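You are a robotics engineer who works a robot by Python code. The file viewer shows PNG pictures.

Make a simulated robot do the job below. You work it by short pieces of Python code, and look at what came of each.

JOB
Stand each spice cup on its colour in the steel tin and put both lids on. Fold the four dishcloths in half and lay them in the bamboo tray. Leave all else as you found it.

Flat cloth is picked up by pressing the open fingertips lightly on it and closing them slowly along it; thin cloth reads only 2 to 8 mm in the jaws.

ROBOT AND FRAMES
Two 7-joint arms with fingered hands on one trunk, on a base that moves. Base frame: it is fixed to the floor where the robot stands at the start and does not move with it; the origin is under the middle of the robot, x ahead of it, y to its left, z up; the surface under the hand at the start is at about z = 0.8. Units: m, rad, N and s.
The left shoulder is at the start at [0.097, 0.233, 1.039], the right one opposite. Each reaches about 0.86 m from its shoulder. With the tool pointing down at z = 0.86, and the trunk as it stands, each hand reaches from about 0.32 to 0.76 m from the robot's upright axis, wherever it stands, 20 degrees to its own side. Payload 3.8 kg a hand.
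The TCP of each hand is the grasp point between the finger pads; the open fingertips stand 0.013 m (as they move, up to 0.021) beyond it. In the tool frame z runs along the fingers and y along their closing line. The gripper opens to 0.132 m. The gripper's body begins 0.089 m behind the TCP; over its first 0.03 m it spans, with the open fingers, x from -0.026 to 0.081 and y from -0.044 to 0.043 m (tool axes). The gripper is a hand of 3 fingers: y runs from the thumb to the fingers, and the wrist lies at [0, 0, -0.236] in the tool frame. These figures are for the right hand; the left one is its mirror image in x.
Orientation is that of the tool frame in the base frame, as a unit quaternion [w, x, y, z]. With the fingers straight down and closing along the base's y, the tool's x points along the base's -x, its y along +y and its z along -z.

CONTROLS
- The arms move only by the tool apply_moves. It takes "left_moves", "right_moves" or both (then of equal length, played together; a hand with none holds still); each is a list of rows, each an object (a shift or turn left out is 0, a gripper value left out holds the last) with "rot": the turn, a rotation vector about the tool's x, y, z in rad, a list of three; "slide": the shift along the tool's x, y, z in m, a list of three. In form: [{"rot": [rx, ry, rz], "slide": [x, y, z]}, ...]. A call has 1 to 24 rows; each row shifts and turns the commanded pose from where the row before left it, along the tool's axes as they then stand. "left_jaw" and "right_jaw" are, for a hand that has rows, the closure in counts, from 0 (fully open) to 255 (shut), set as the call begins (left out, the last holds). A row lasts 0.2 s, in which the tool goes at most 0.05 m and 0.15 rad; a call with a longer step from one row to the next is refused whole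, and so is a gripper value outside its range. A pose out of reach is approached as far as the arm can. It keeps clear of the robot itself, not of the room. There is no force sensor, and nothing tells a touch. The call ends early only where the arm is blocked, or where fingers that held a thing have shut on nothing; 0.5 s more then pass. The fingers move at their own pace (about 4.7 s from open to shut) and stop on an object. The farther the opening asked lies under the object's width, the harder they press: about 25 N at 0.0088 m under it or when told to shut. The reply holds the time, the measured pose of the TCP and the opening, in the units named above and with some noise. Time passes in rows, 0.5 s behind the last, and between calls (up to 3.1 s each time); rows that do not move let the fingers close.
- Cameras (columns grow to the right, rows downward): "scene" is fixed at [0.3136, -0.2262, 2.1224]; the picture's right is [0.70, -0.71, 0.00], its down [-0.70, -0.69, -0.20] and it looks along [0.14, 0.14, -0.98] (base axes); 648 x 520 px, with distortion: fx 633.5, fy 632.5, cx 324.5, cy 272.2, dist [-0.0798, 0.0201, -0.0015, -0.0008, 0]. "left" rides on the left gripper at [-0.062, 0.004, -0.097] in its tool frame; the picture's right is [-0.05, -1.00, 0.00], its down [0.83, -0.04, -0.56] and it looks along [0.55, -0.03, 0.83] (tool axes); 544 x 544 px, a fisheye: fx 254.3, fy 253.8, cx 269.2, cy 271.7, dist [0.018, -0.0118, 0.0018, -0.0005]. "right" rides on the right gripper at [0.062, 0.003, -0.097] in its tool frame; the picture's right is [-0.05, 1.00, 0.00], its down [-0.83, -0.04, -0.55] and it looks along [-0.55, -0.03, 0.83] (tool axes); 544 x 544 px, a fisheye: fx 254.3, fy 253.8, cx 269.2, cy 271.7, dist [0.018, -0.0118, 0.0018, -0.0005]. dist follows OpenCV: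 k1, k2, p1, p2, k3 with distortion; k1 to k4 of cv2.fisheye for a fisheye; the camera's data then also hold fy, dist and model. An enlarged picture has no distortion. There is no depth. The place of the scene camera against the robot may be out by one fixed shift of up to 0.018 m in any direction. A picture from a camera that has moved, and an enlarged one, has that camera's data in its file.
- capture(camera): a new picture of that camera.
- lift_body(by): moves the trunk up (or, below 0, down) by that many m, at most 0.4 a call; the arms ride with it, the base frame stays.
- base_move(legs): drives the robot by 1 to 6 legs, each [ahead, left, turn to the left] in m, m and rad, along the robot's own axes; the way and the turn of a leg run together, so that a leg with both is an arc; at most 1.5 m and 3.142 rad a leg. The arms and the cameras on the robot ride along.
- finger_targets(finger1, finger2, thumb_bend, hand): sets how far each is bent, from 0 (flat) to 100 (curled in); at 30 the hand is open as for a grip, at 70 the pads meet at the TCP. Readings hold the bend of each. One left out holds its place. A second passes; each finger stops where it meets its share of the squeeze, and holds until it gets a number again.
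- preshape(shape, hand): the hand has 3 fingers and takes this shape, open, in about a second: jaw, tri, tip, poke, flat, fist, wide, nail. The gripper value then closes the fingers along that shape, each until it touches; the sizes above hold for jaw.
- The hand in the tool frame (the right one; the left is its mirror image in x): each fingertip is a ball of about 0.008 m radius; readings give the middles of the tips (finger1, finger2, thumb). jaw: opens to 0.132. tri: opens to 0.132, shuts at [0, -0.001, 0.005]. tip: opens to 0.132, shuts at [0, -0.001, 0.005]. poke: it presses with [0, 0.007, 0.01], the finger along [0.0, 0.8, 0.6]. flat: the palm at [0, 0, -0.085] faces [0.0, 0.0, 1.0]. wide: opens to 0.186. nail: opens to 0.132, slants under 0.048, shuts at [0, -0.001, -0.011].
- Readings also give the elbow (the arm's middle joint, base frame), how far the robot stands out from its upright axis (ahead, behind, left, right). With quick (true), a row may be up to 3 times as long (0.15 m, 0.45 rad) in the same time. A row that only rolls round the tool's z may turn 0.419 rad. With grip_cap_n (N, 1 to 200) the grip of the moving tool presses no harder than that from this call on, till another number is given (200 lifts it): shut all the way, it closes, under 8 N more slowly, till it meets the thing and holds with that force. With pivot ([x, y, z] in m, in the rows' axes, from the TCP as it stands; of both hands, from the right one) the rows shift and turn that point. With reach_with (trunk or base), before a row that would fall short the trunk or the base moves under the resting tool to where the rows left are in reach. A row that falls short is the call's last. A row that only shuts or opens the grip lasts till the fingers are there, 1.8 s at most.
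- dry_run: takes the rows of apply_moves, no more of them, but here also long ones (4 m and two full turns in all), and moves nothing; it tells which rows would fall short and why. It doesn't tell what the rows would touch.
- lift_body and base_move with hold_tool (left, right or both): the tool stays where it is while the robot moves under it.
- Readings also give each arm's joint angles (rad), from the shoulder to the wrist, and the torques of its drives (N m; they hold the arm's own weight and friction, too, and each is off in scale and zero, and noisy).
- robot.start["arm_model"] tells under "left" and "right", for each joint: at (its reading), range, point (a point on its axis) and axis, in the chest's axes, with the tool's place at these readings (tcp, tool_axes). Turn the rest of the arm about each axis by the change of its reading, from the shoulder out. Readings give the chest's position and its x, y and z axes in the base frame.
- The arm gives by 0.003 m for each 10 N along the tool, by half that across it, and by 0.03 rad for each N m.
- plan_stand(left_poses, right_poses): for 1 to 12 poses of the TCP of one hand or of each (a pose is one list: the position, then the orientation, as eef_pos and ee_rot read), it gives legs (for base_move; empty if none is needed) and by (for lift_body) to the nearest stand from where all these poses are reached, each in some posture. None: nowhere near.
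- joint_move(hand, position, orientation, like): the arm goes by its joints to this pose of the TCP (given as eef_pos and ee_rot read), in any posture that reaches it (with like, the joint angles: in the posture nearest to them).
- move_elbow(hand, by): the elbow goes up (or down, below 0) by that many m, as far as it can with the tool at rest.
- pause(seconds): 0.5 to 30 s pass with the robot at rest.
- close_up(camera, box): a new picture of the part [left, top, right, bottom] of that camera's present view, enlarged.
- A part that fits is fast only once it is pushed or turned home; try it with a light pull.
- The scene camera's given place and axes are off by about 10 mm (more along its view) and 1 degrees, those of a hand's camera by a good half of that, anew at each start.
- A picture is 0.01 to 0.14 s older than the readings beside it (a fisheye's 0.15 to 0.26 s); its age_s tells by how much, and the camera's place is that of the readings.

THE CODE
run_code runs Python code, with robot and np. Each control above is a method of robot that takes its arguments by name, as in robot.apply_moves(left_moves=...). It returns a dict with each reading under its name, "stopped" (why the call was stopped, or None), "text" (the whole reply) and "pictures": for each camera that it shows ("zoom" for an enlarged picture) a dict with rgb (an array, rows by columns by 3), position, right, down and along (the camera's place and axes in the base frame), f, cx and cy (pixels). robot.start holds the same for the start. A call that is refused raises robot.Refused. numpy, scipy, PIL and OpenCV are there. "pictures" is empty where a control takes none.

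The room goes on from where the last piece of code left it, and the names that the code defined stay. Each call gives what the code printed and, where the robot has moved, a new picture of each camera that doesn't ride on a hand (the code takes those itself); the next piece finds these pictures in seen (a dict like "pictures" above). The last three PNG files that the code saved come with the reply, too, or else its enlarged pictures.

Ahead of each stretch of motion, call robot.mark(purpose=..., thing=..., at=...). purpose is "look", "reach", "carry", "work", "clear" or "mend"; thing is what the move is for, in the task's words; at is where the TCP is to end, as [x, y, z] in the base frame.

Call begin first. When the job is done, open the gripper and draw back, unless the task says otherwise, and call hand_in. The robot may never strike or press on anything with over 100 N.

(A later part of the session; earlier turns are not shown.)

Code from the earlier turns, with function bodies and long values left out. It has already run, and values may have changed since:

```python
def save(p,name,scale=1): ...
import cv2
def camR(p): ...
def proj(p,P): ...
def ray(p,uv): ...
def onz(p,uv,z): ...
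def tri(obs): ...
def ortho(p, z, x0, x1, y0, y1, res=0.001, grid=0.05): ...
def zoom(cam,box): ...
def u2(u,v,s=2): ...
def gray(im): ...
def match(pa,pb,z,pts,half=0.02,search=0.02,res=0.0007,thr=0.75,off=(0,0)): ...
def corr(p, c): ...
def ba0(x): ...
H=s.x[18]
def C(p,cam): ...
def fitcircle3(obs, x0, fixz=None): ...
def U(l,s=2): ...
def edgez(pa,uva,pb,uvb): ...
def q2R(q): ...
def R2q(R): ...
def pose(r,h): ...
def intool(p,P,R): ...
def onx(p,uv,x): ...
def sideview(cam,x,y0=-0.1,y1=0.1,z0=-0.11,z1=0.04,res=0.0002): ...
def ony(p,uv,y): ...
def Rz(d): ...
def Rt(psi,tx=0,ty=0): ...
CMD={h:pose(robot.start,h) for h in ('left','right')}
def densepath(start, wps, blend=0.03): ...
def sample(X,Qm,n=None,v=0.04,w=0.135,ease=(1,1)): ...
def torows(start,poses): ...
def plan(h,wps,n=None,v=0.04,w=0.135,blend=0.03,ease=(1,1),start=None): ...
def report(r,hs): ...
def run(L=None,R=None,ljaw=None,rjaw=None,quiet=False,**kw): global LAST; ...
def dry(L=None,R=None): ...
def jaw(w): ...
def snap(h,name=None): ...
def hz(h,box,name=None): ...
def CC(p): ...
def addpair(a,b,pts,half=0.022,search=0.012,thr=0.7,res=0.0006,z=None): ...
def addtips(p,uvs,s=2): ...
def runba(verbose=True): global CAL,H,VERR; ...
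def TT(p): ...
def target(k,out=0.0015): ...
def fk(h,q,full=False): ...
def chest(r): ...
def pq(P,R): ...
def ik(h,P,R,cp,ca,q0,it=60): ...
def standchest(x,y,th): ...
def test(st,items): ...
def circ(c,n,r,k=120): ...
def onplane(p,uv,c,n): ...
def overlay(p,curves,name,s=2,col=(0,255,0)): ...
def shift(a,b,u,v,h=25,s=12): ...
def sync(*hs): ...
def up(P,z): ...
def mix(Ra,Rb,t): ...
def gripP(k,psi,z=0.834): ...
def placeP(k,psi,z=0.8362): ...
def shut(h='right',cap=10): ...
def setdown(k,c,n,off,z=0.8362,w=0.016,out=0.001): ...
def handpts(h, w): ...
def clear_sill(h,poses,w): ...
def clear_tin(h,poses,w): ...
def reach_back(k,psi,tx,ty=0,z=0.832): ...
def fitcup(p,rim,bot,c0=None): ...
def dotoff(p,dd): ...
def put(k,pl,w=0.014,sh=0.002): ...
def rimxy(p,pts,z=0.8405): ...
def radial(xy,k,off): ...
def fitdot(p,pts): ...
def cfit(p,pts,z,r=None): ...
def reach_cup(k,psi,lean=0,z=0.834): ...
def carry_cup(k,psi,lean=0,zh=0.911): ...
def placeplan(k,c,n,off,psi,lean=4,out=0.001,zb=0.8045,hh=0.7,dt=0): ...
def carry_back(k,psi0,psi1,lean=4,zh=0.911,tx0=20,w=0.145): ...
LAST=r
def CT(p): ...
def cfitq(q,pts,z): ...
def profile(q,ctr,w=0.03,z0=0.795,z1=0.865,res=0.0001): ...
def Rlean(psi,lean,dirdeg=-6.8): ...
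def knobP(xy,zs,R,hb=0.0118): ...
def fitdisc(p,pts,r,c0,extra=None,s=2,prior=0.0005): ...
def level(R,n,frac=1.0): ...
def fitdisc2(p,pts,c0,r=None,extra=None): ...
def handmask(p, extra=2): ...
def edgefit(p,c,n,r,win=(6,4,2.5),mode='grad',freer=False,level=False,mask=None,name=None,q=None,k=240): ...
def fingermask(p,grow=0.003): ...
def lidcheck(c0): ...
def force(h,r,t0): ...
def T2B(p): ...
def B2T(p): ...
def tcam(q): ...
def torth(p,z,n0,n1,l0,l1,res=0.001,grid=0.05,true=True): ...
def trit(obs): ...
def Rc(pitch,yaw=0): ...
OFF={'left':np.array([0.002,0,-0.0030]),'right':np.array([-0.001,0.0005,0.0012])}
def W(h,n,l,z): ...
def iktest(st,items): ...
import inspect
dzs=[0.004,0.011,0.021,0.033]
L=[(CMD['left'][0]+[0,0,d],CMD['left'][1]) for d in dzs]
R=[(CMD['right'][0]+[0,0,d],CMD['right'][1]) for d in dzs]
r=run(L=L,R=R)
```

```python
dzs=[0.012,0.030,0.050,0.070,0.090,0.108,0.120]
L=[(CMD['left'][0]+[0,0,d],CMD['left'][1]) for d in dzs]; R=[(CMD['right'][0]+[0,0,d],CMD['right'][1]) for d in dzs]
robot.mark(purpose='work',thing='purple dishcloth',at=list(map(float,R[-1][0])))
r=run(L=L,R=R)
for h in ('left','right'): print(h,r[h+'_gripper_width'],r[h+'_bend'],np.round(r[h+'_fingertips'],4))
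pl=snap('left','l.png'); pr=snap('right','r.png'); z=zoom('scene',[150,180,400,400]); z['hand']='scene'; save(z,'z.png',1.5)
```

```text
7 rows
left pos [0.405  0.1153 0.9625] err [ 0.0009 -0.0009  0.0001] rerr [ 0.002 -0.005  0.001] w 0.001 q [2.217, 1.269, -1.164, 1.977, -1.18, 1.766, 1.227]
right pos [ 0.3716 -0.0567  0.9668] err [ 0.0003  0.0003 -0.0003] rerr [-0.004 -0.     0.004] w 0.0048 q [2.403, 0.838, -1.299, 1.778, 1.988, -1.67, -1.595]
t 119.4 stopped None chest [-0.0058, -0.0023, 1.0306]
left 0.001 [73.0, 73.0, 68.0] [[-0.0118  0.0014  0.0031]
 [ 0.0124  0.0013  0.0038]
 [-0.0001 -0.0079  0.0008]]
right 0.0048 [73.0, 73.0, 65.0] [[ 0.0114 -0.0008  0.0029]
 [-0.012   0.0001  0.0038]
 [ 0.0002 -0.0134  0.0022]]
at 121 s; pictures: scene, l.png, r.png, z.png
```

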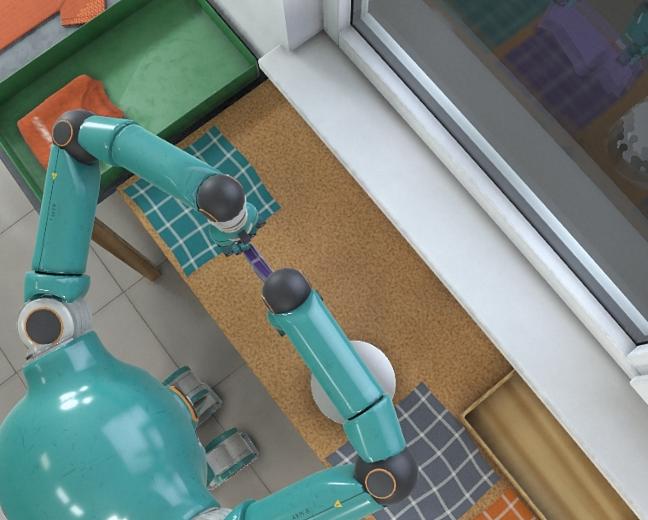

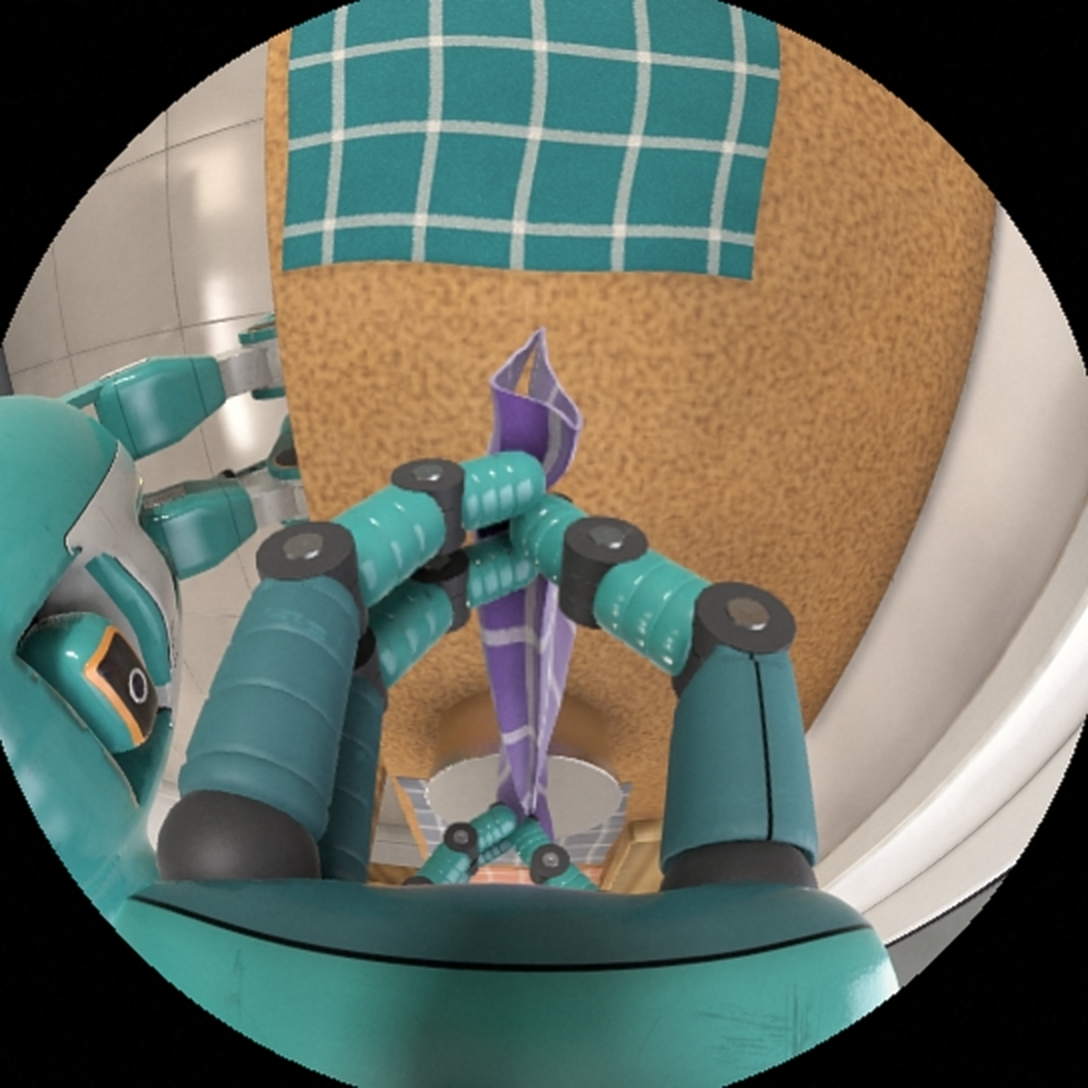

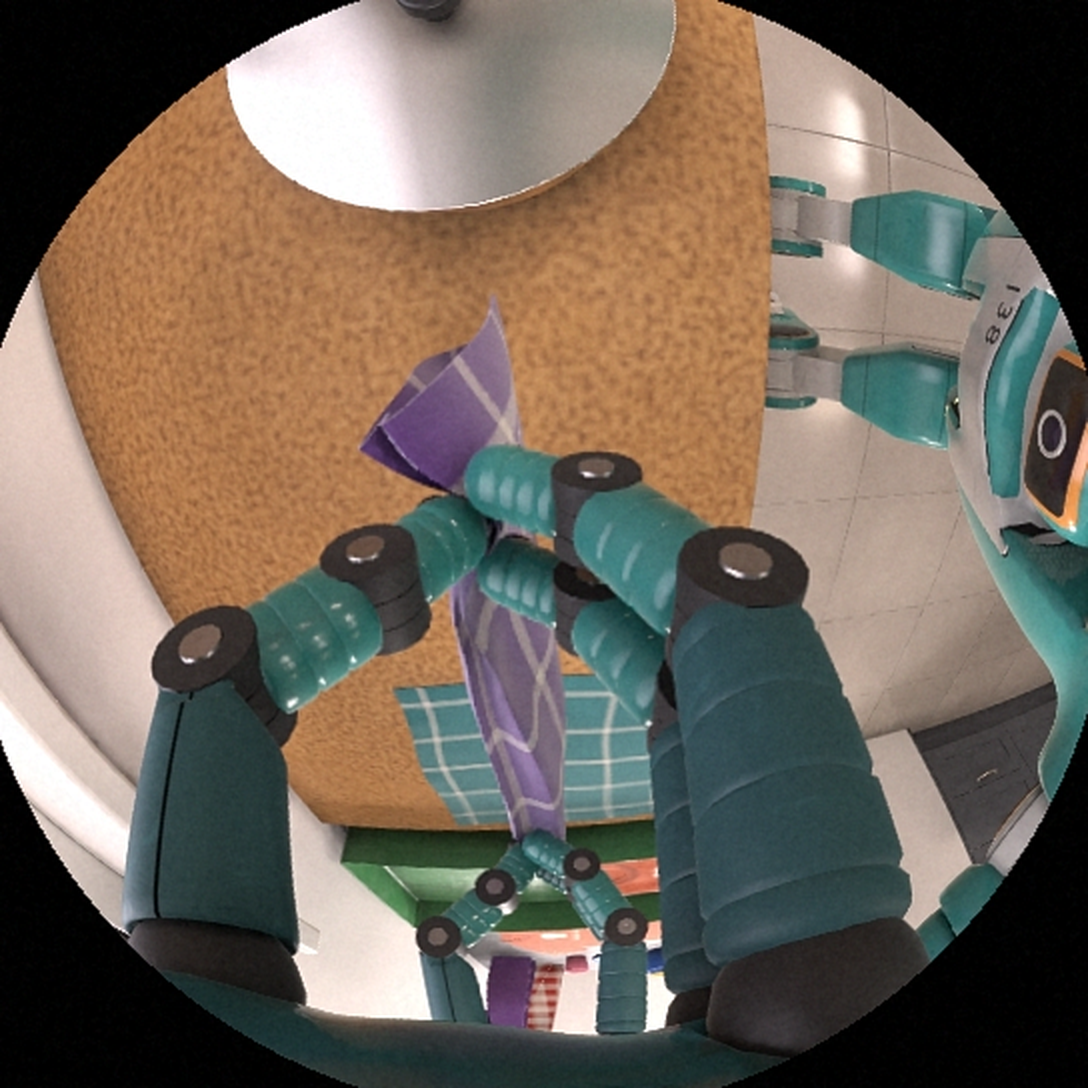

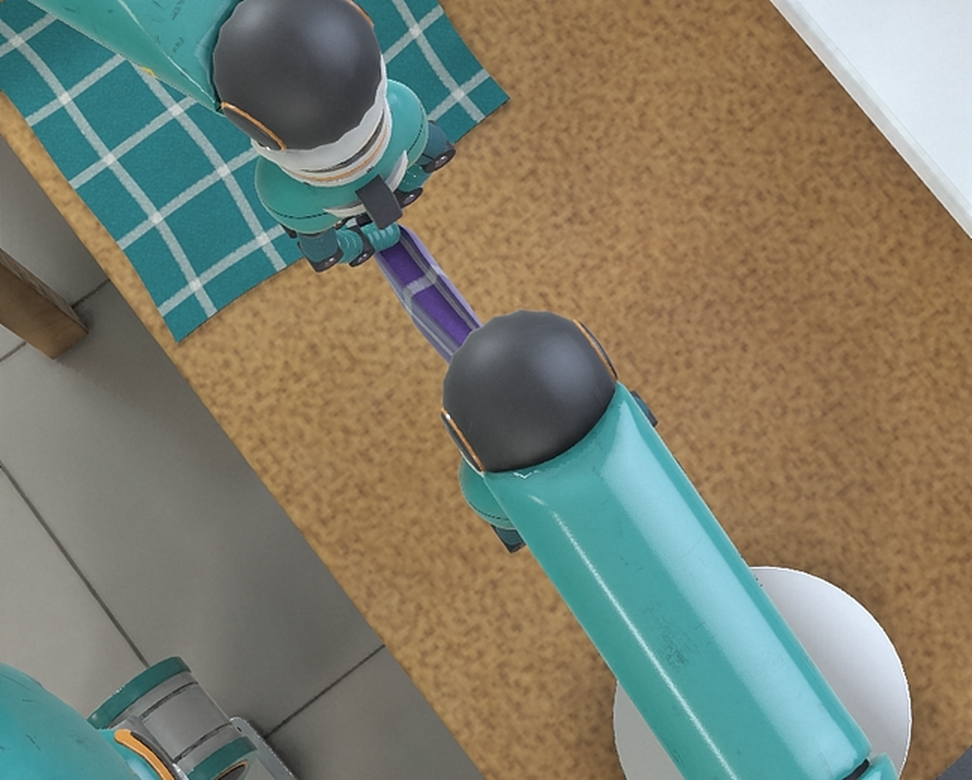

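```python
a=hz('left',[210,140,330,260],'a.png'); b=hz('right',[170,130,300,260],'b.png'); c=zoom('scene',[520,0,648,110]); save(c,'c.png',1.5)
```

```text
at 121 s; pictures: a.png, b.png, c.png
```

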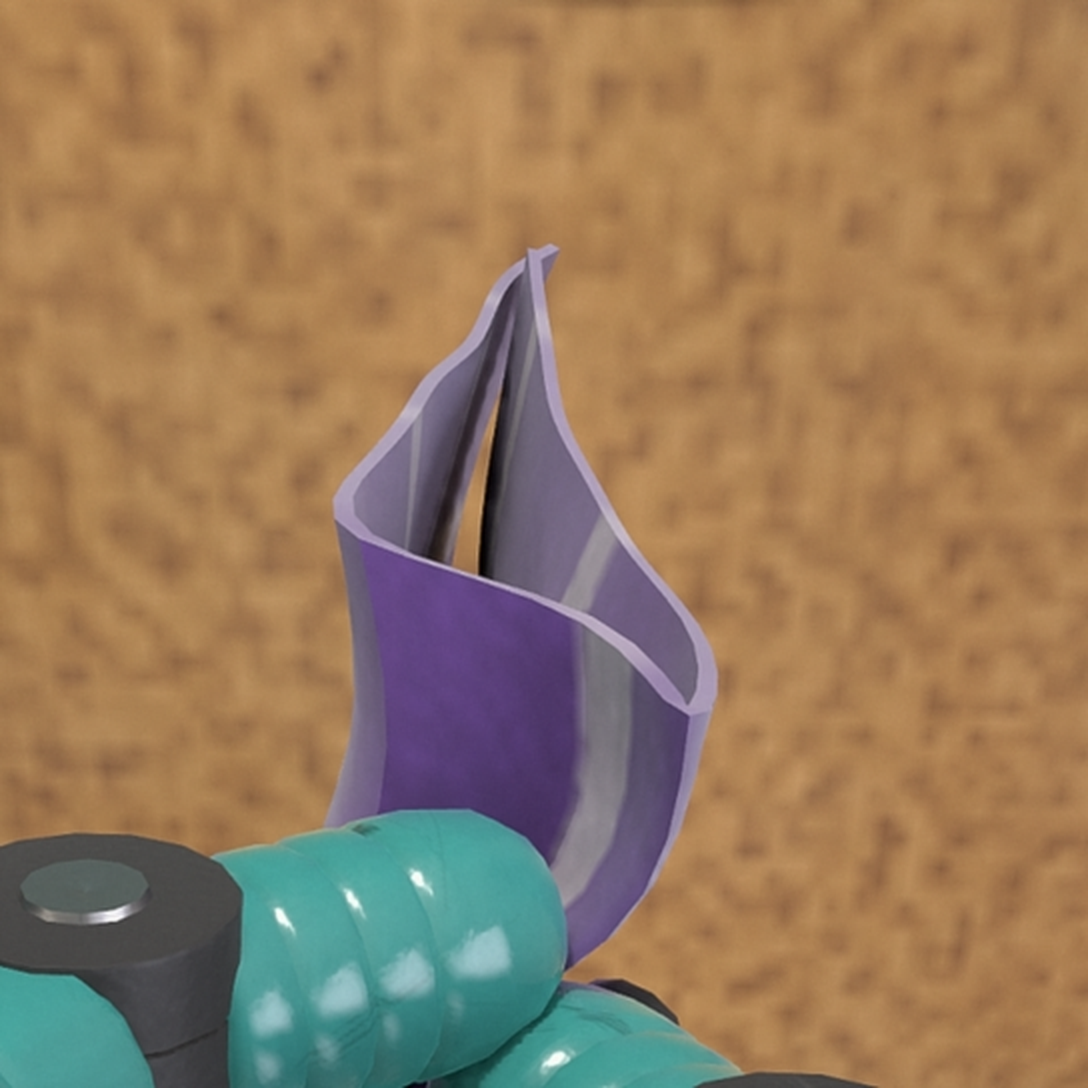

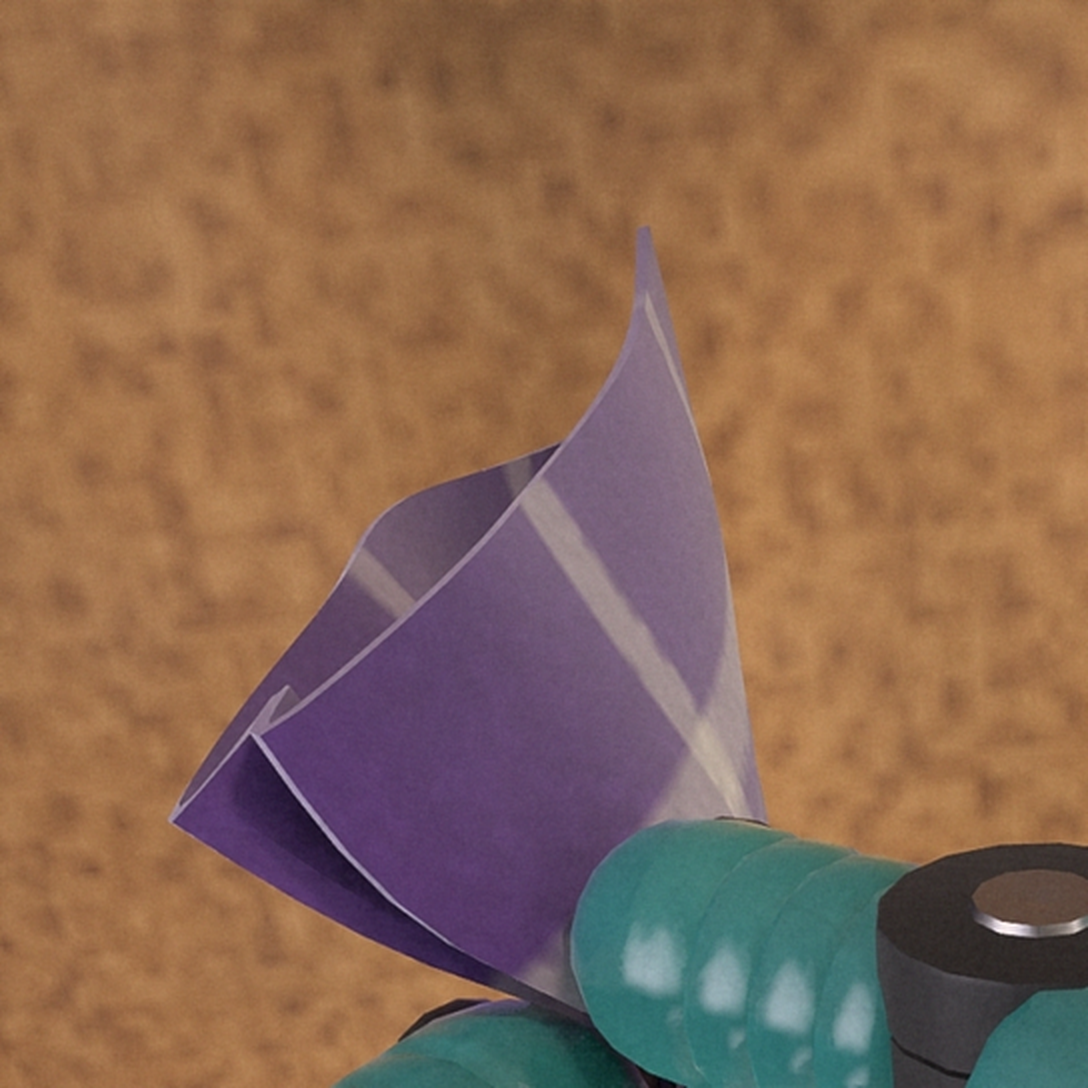

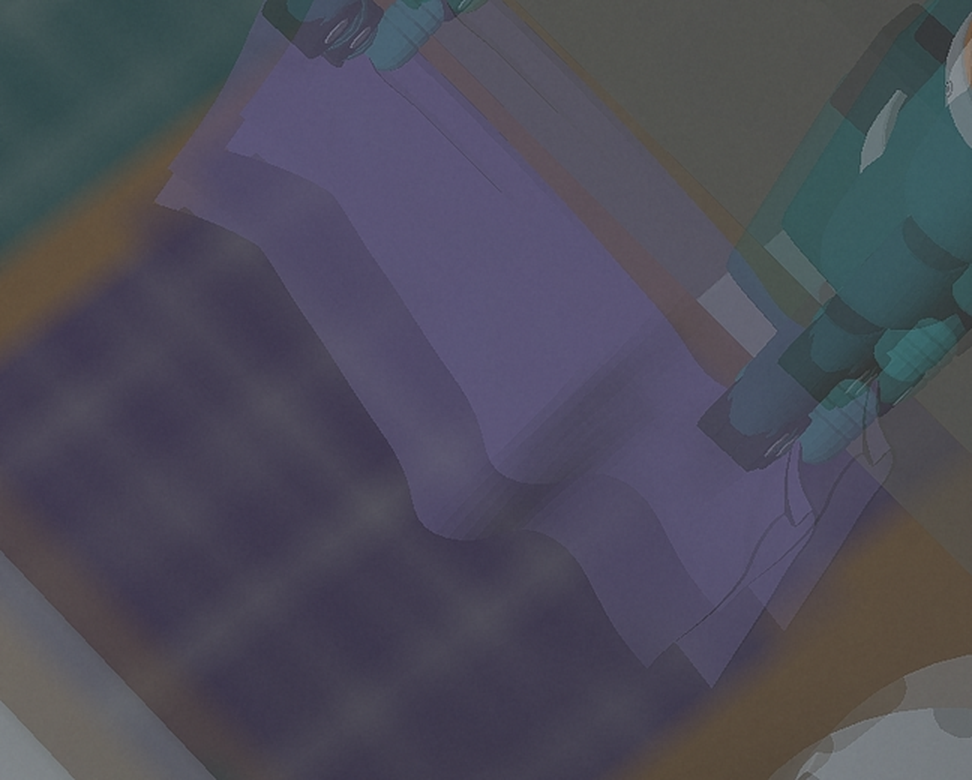

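```python
def CP(n,l,z,pitch,sep,yaw=0):
    dn=-np.sin(np.radians(yaw))*sep/2; dl=np.cos(np.radians(yaw))*sep/2
    return (W('left',n+dn,l+dl,z),Rc(pitch,yaw)),(W('right',n-dn,l-dl,z),Rc(pitch,yaw))
def TP(h,P=None): return B2T((CMD[h][0] if P is None else P)-OFF[h])
def plan2(wps,n=None,v=0.04,w=0.135,blend=0.03,ease=(1,1)):
    a=plan('left',[p[0] for p in wps],v=v,w=w,blend=blend,ease=ease); b=plan('right',[p[1] for p in wps],v=v,w=w,blend=blend,ease=ease)
    n=n or max(len(a),len(b))
    a=plan('left',[p[0] for p in wps],n=n,v=v,w=w,blend=blend,ease=ease); b=plan('right',[p[1] for p in wps],n=n,v=v,w=w,blend=blend,ease=ease)
    return a,b
def seps(a,b): return np.round([1000*np.linalg.norm(TP('left',p[0])-TP('right',q[0])) for p,q in zip(a,b)],1)
print(TP('left'),TP('right'),np.linalg.norm(TP('left')-TP('right')))
SEP=0.177
a,b=plan2([CP(0.47,0.05,0.985,22,SEP,-1),CP(0.53,-0.06,0.985,40,SEP)],v=0.035,blend=0.05)
print(len(a),seps(a,b)); print(np.round([TP('right',p[0]) for p in b],3))
r=dry(L=a,R=b)
```

```text
[0.3855     0.163      0.96535711] [ 0.3765     -0.013       0.96585711] 0.17623067269916437
9 [176.3 176.6 176.9 177.3 177.1 177.  177.  177.  177. ]
[[ 0.389 -0.016  0.968]
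 [ 0.411 -0.023  0.973]
 [ 0.438 -0.03   0.979]
 [ 0.463 -0.045  0.983]
 [ 0.483 -0.067  0.985]
 [ 0.499 -0.093  0.985]
 [ 0.514 -0.119  0.985]
 [ 0.525 -0.139  0.985]
 [ 0.53  -0.148  0.985]]
every row is in reach
left fingertips at the last pose, as now bent (base frame): [[0.535, -0.023, 0.979], [0.533, -0.047, 0.979], [0.539, -0.036, 0.987]]
right fingertips at the last pose, as now bent (base frame): [[0.509, -0.222, 0.984], [0.512, -0.198, 0.983], [0.519, -0.211, 0.993]]
at 121 s; pictures: scene
```

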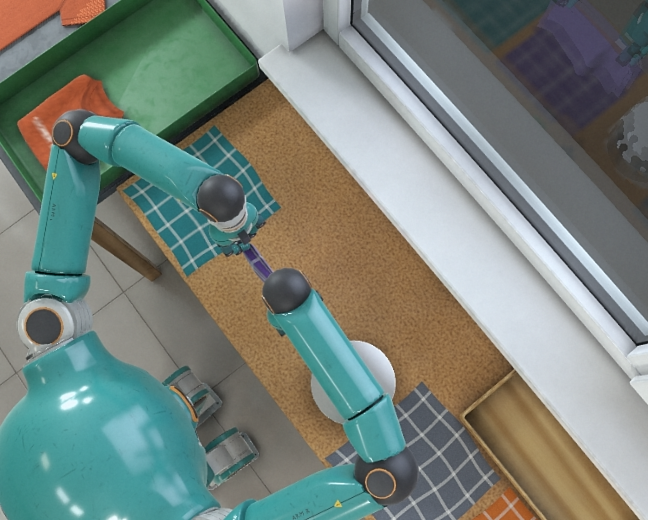

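```python
robot.mark(purpose='carry',thing='purple dishcloth',at=list(map(float,W('right',0.53,-0.625,0.985))))
r=run(L=a,R=b)
ok=not r['stopped']
print(r['left_gripper_width'],r['right_gripper_width'])
pl=snap('left','l.png'); pr=snap('right','r.png')
def purple_frac(p,box):
    im=p['rgb'][box[1]:box[3],box[0]:box[2]].astype(int); return float(((im[...,2]>im[...,1]+20)&(im[...,0]>im[...,1]+5)).mean())
print(purple_frac(pl,[150,150,400,400]),purple_frac(pr,[150,150,400,400]))
```

```text
9 rows
left pos [ 0.5321 -0.0366  0.983 ] err [ 0.0005 -0.0021  0.001 ] rerr [ 0.001 -0.002 -0.009] w 0.0007 q [2.309, 0.895, -1.299, 1.88, -1.941, 1.571, 1.484]
right pos [ 0.5074 -0.2097  0.9858] err [-0.0003  0.     -0.0004] rerr [-0.002  0.005  0.   ] w 0.0046 q [2.339, 1.264, -1.391, 2.063, 1.281, -1.422, -1.778]
t 123.1 stopped None chest [-0.0057, -0.0023, 1.03]
0.0007 0.0046
0.07008 0.11416
at 123 s; pictures: scene, l.png, r.png
```

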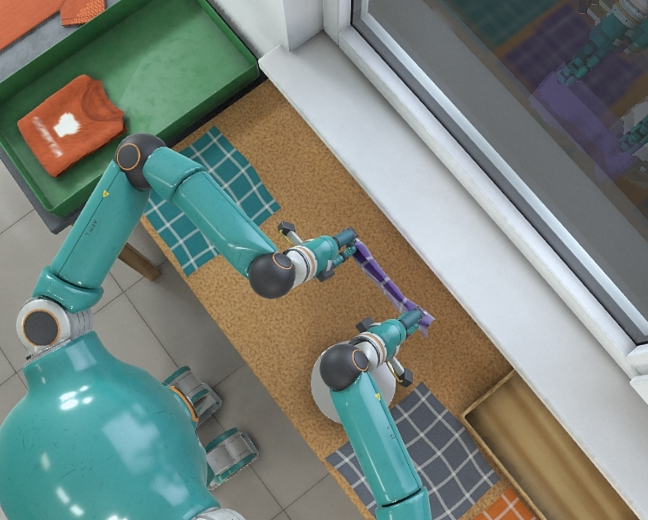

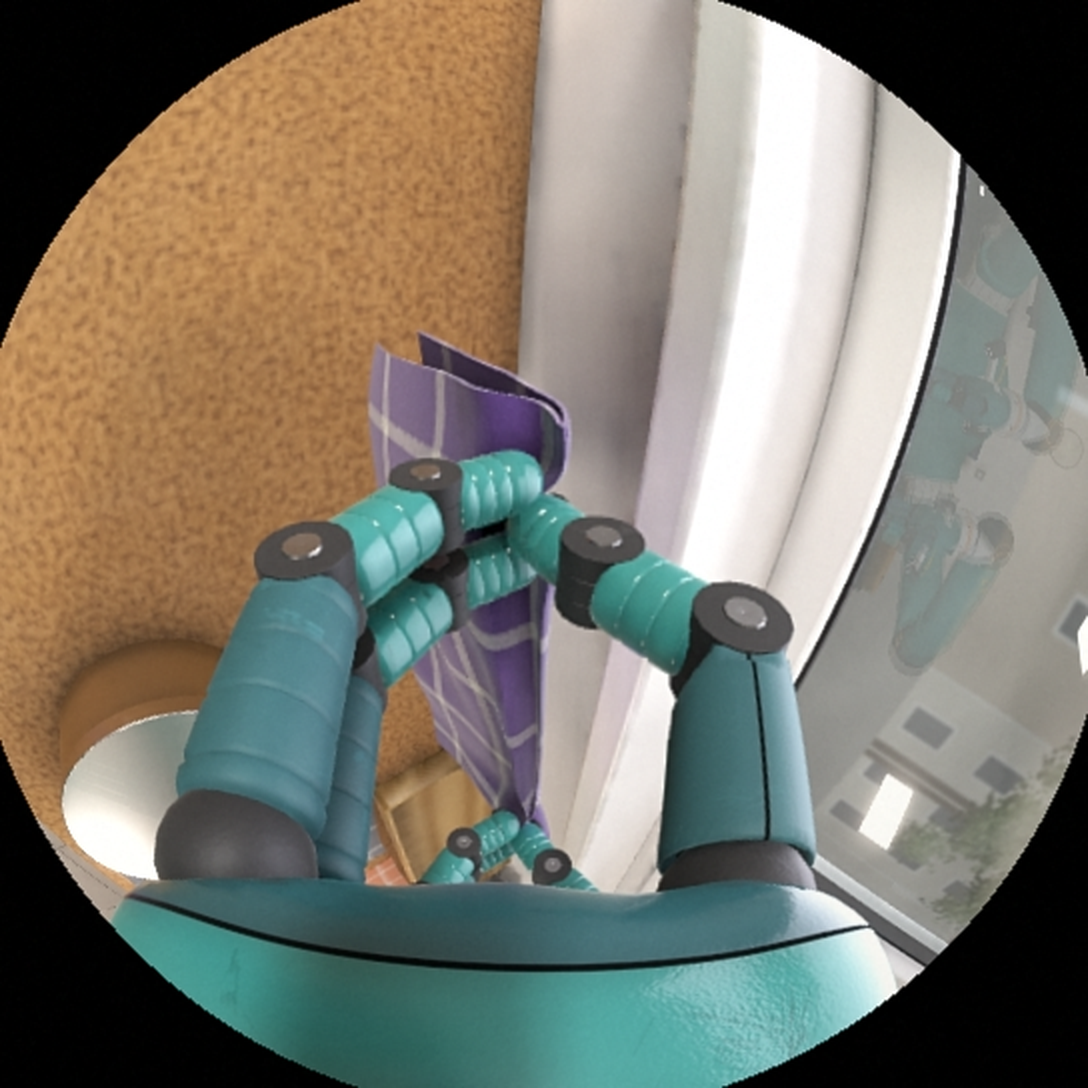

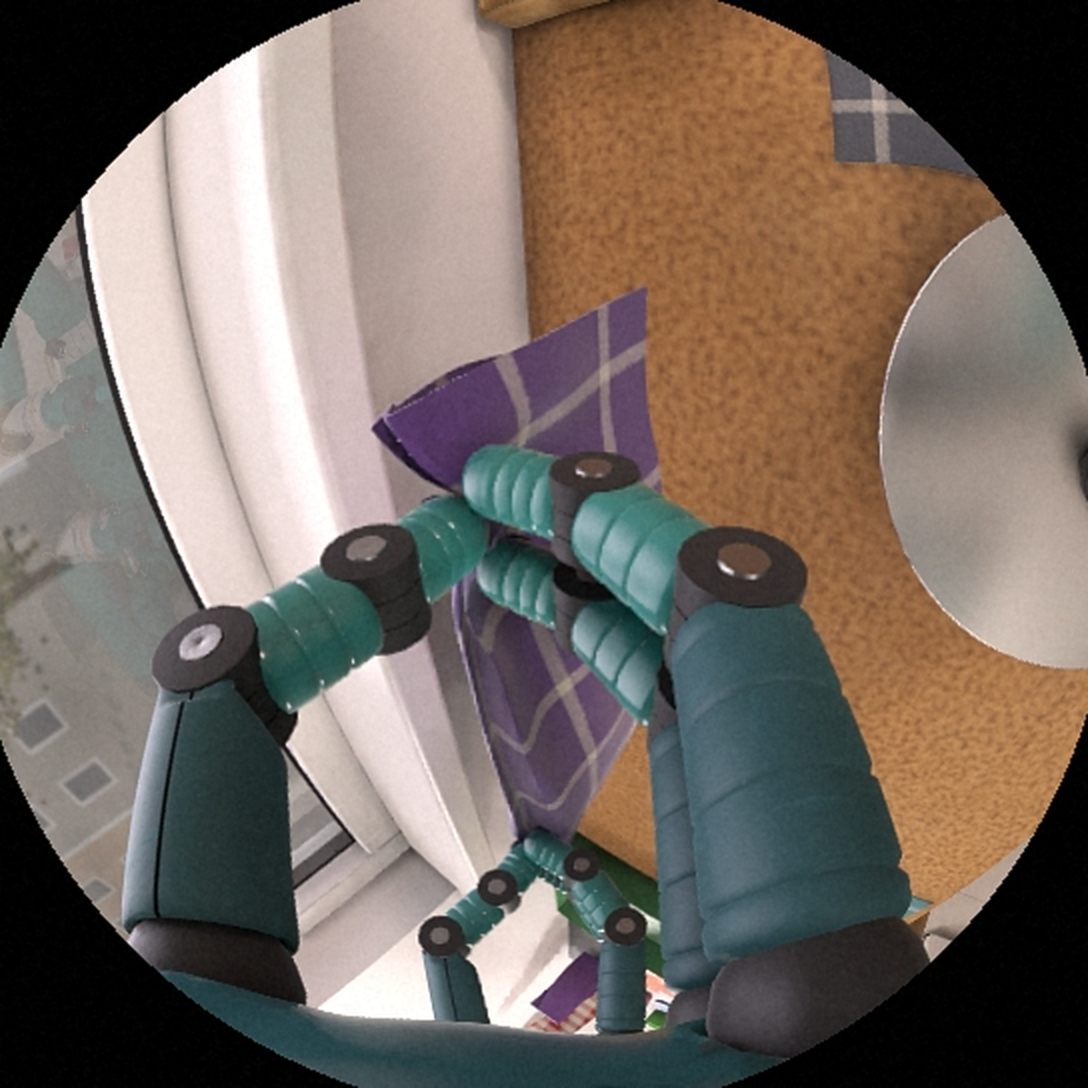

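```python
rel0={h:(CMD[h][0]-pose(LAST,h)[0]) for h in ('left','right')}
r=robot.base_move(legs=[[0,-0.475,0]]); LAST=r; sync()
print(r['stopped'],r['robot x, y, heading'],B2T([*r['robot x, y, heading'][:2],0]),TP('left'),TP('right'),r['left_gripper_width'],r['right_gripper_width'],r['time'])
pl=snap('left','l.png'); pr=snap('right','r.png')
```

```text
None [-0.1115, -0.4666, -0.114] [-0.05546836 -0.47651975  0.        ] [ 0.53245097 -0.44851074  0.9858    ] [ 0.53252256 -0.62393629  0.9844    ] 0.0006 0.0046 127.9
at 128 s; pictures: scene, l.png, r.png
```

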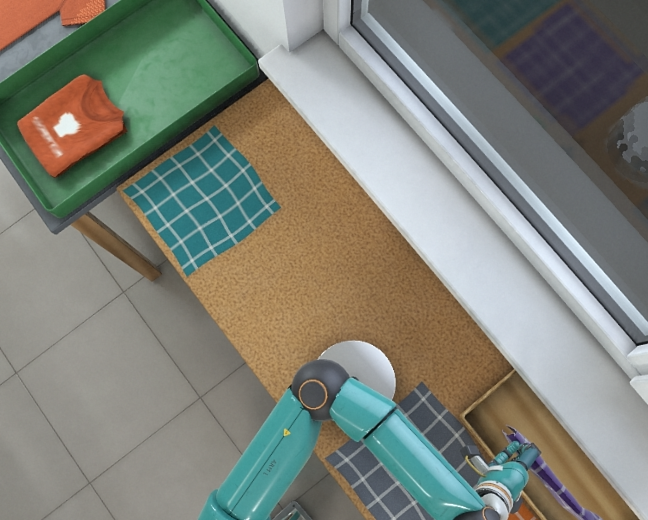

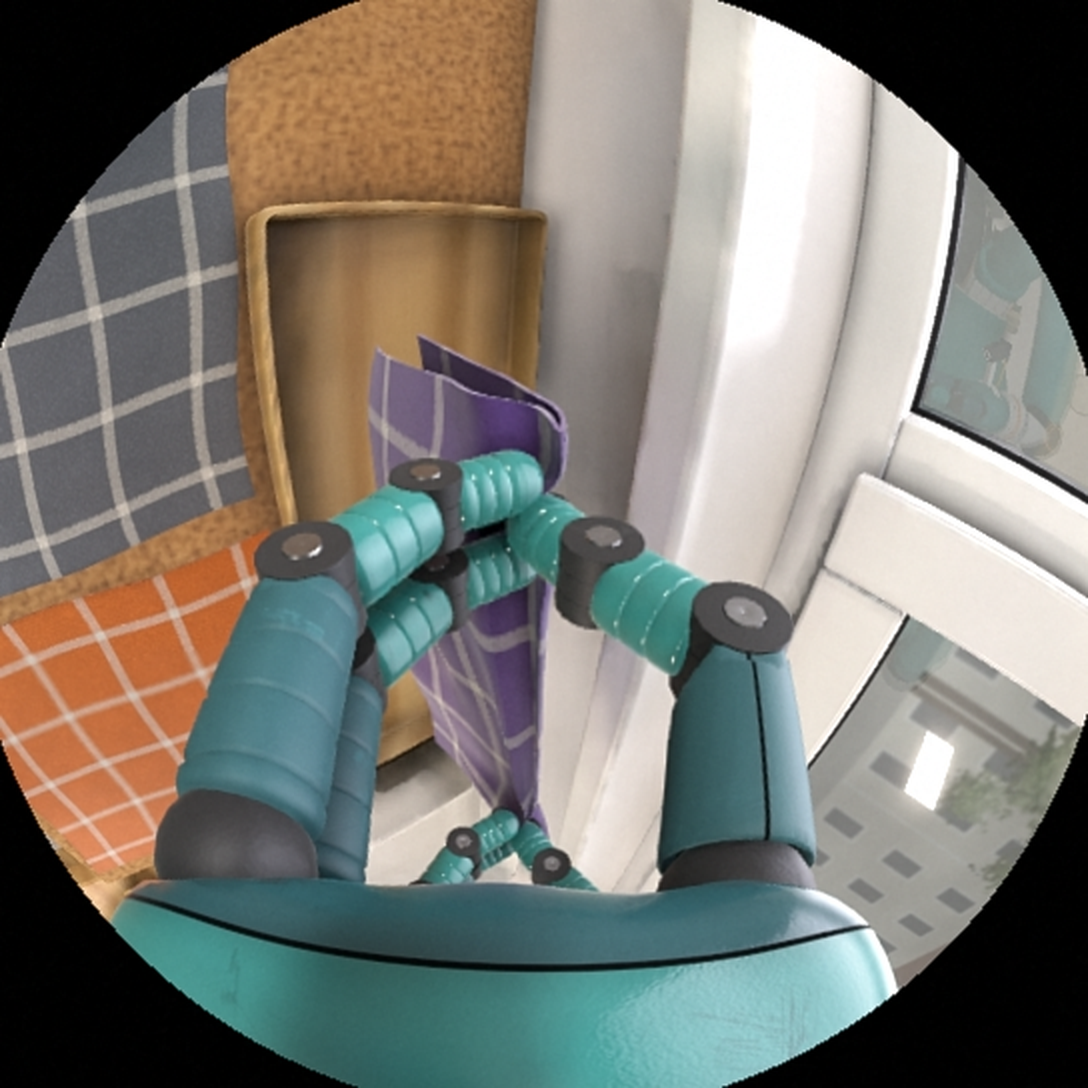

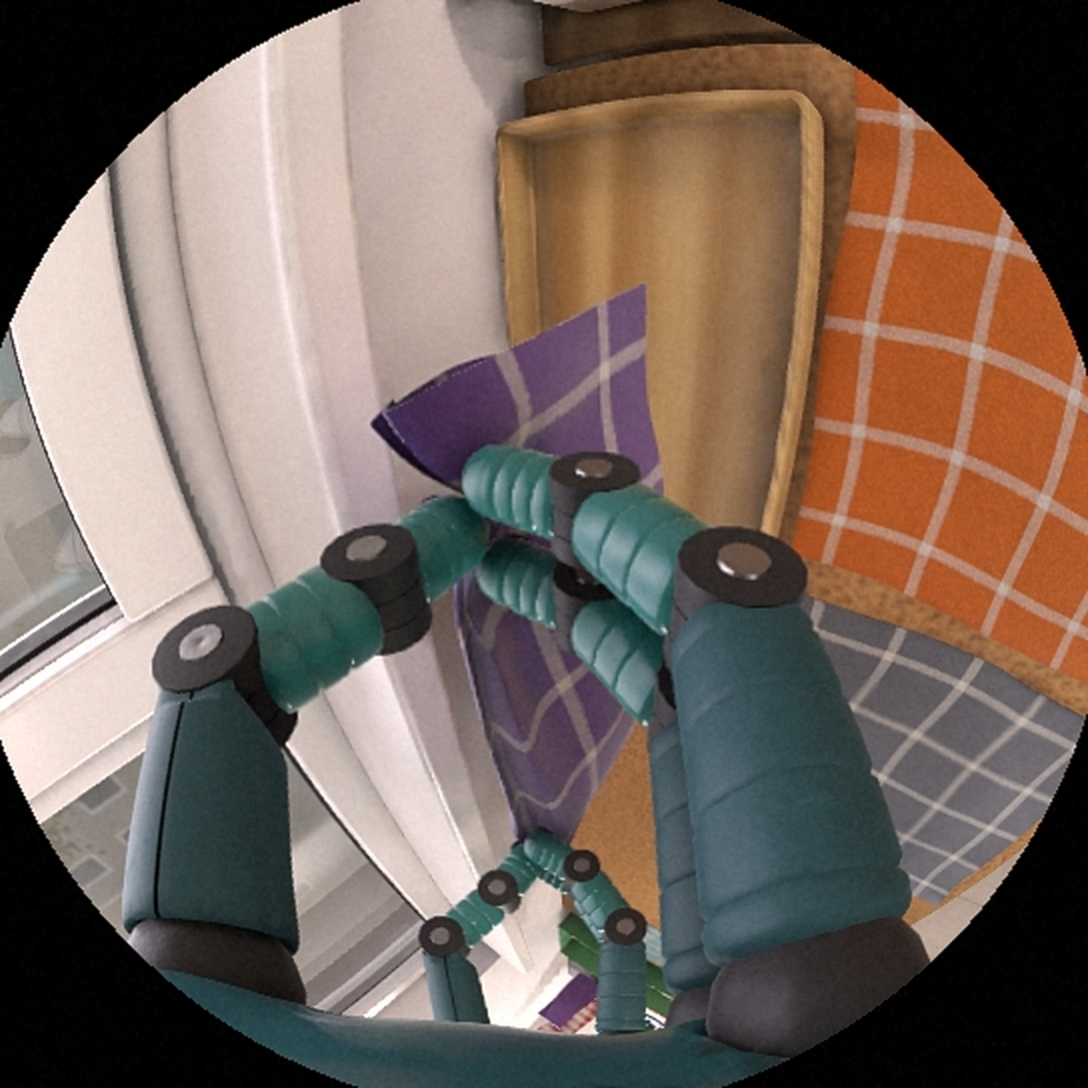

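```python
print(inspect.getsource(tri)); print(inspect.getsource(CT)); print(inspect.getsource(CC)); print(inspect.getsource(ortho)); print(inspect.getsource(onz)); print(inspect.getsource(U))
o1=torth(pl,0.829,0.40,0.72,-0.82,-0.28,res=0.0006); o2=torth(pr,0.829,0.40,0.72,-0.82,-0.28,res=0.0006)
from PIL import Image
print(type(o1),np.array(o1).shape)
Image.fromarray(np.vstack([np.array(o1),np.array(o2)])).save('o.png')
z=zoom('scene',[470,390,630,520]); z['hand']='scene'; save(z,'z.png',2); print(z['rgb'].shape)
```

```text
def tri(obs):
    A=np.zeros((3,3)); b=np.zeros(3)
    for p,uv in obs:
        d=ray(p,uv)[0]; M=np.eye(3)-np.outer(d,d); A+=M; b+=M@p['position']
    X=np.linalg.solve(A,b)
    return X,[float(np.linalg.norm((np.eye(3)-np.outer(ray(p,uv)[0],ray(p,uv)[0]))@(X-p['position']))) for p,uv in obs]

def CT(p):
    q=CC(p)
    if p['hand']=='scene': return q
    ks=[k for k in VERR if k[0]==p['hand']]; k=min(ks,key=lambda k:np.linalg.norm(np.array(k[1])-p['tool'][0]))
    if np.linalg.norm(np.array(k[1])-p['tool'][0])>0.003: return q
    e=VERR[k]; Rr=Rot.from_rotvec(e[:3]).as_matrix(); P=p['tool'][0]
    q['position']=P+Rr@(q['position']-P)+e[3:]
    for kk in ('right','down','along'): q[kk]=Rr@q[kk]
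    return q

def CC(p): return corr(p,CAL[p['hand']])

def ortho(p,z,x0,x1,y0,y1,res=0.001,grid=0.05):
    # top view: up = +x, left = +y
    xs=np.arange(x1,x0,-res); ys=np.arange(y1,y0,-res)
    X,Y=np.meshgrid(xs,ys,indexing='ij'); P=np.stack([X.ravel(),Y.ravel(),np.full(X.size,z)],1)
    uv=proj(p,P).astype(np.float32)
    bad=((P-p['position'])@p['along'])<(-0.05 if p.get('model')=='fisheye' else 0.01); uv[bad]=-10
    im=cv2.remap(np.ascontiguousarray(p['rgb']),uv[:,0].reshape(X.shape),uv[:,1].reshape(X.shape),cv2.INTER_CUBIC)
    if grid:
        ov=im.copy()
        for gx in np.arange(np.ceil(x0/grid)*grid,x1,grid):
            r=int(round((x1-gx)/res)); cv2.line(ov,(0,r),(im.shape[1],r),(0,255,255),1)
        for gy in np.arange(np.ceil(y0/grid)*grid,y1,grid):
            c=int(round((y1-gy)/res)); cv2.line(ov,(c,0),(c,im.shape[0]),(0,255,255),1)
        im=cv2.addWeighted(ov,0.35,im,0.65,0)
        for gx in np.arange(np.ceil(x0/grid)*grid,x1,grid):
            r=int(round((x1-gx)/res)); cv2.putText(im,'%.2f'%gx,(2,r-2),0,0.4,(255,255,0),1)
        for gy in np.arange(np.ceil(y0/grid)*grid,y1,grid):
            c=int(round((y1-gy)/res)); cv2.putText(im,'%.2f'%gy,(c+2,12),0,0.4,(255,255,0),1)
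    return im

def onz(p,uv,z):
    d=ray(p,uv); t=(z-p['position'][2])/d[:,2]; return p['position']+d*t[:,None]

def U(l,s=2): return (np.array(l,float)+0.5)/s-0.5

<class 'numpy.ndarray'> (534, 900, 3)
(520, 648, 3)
at 128 s; pictures: o.png, z.png
```

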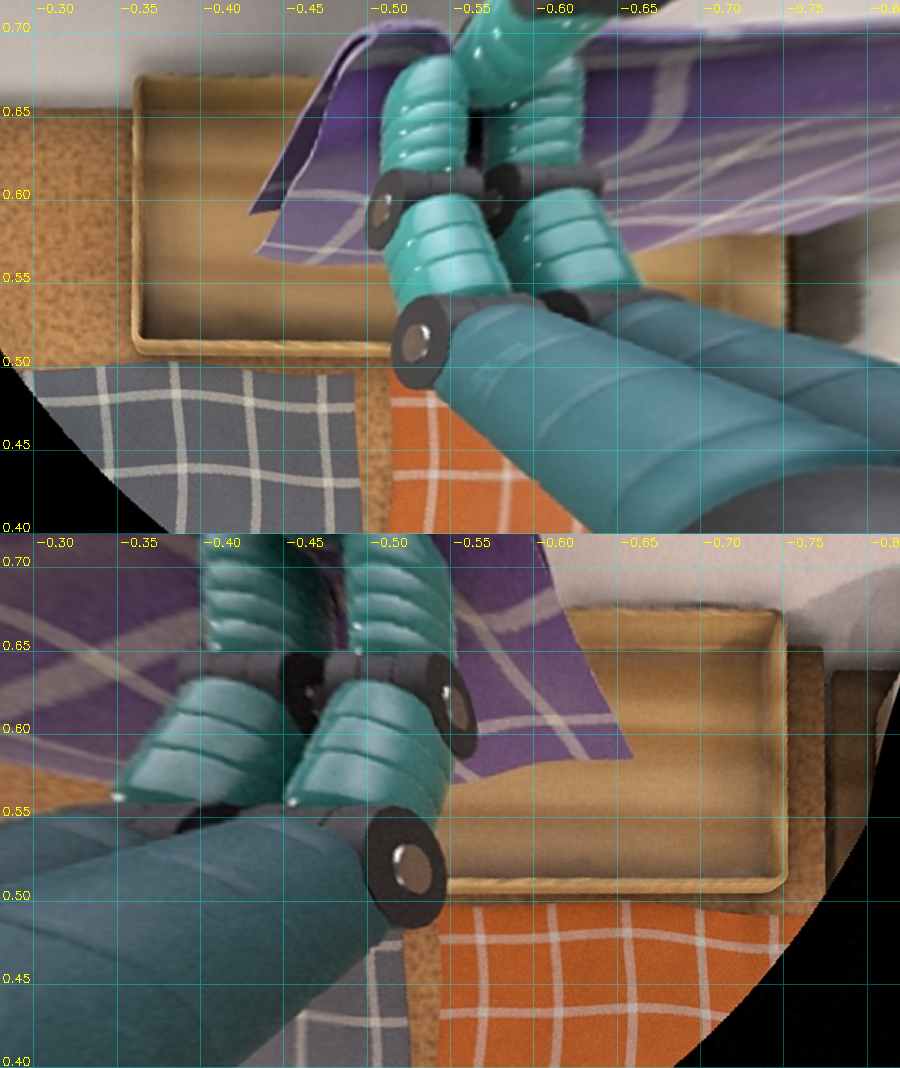

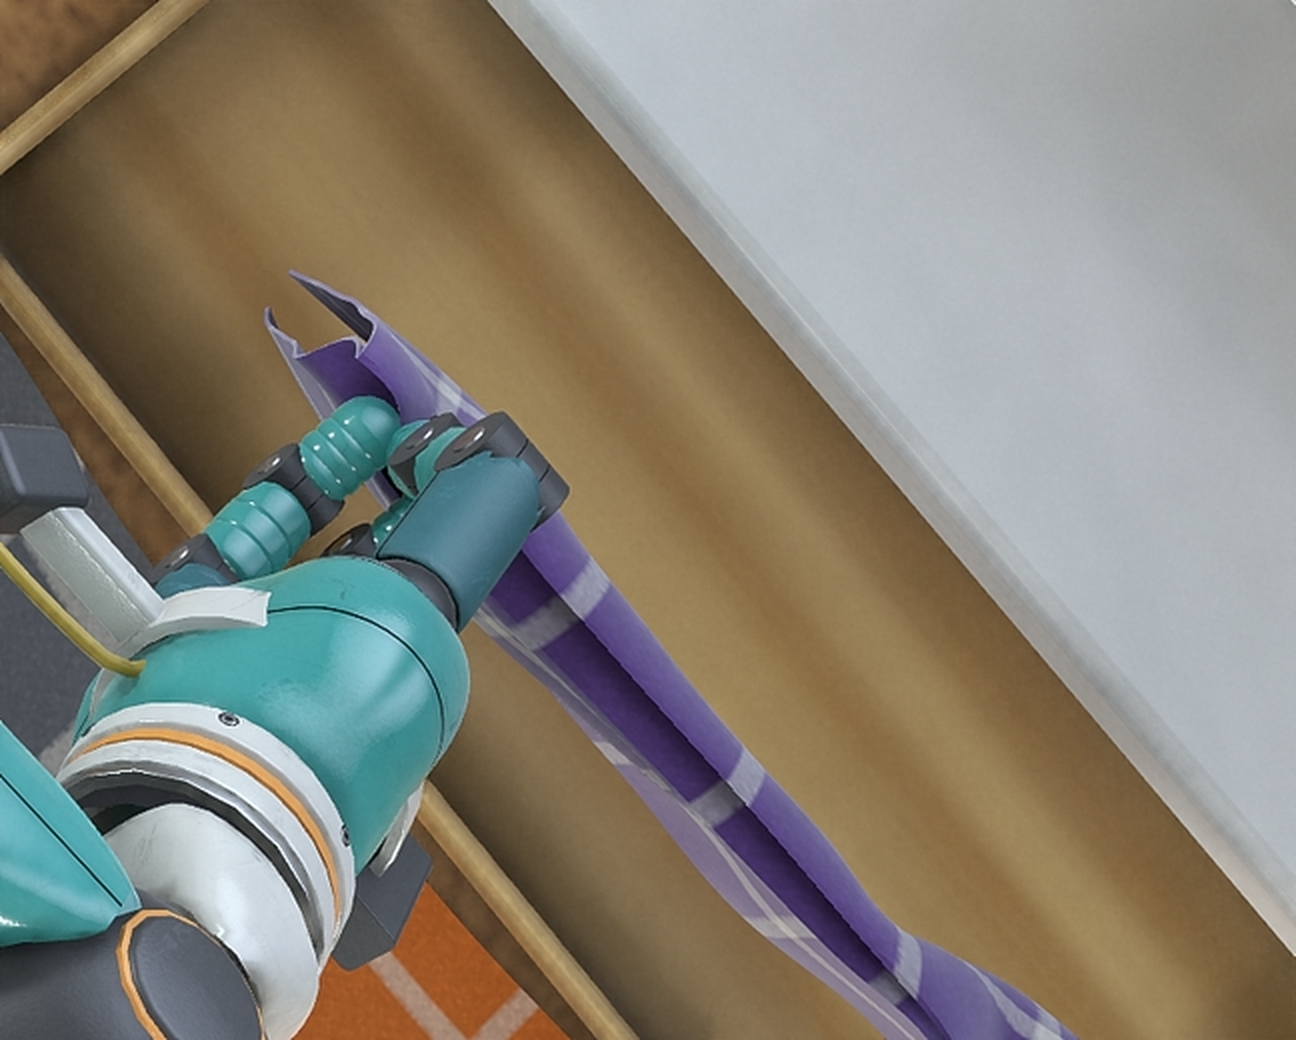

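```python
for a_,b_ in (((377,347),(268,310)),((419,334),(291,271))):
    X,e=tri([(CT(pl),U([a_])),(CT(z),U([b_]))]); print(np.round(B2T(X),4),np.round(e,4))
print('wall L',np.round([B2T(x) for x in onz(CT(pl),U([(537,10),(530,100),(523,200)]),H)],4))
print('wall R',np.round([B2T(x) for x in onz(CT(pr),U([(526,85),(524,110)]),H)],4))
def draw_lines(p,lines,name,scale=2):
    im=cv2.resize(np.ascontiguousarray(p['rgb']),None,fx=scale,fy=scale,interpolation=cv2.INTER_CUBIC); q=CT(p)
    for A,B,col in lines:
        X=np.array([T2B(np.array(A)*(1-t)+np.array(B)*t) for t in np.linspace(0,1,40)])
        m=((X-q['position'])@q['along'])>0.0
        for u,v in (proj(q,X[m])+0.5)*scale-0.5: cv2.circle(im,(int(round(u)),int(round(v))),2,col,-1)
    Image.fromarray(im).save(name)
SILL=[((0.631,-0.2,0.954),(0.631,-0.9,0.954),(255,0,0)),((0.631,-0.2,0.98),(0.631,-0.9,0.98),(0,160,0)),((0.682,-0.2,H),(0.682,-0.9,H),(0,0,255))]
draw_lines(pl,SILL,'l.png'); draw_lines(pr,SILL,'r.png'); draw_lines(z,SILL,'z.png')
```

```text
[ 0.5603 -0.4251  0.8471] [0.003 0.003]
[ 0.5654 -0.4156  0.8787] [0.0029 0.0029]
wall L [[ 0.6778 -0.2151  0.8034]
 [ 0.6777 -0.2838  0.8034]
 [ 0.6774 -0.3519  0.8034]]
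wall R [[ 0.6726 -0.7813  0.8034]
 [ 0.6752 -0.7649  0.8034]]
at 128 s; pictures: l.png, r.png, z.png
```

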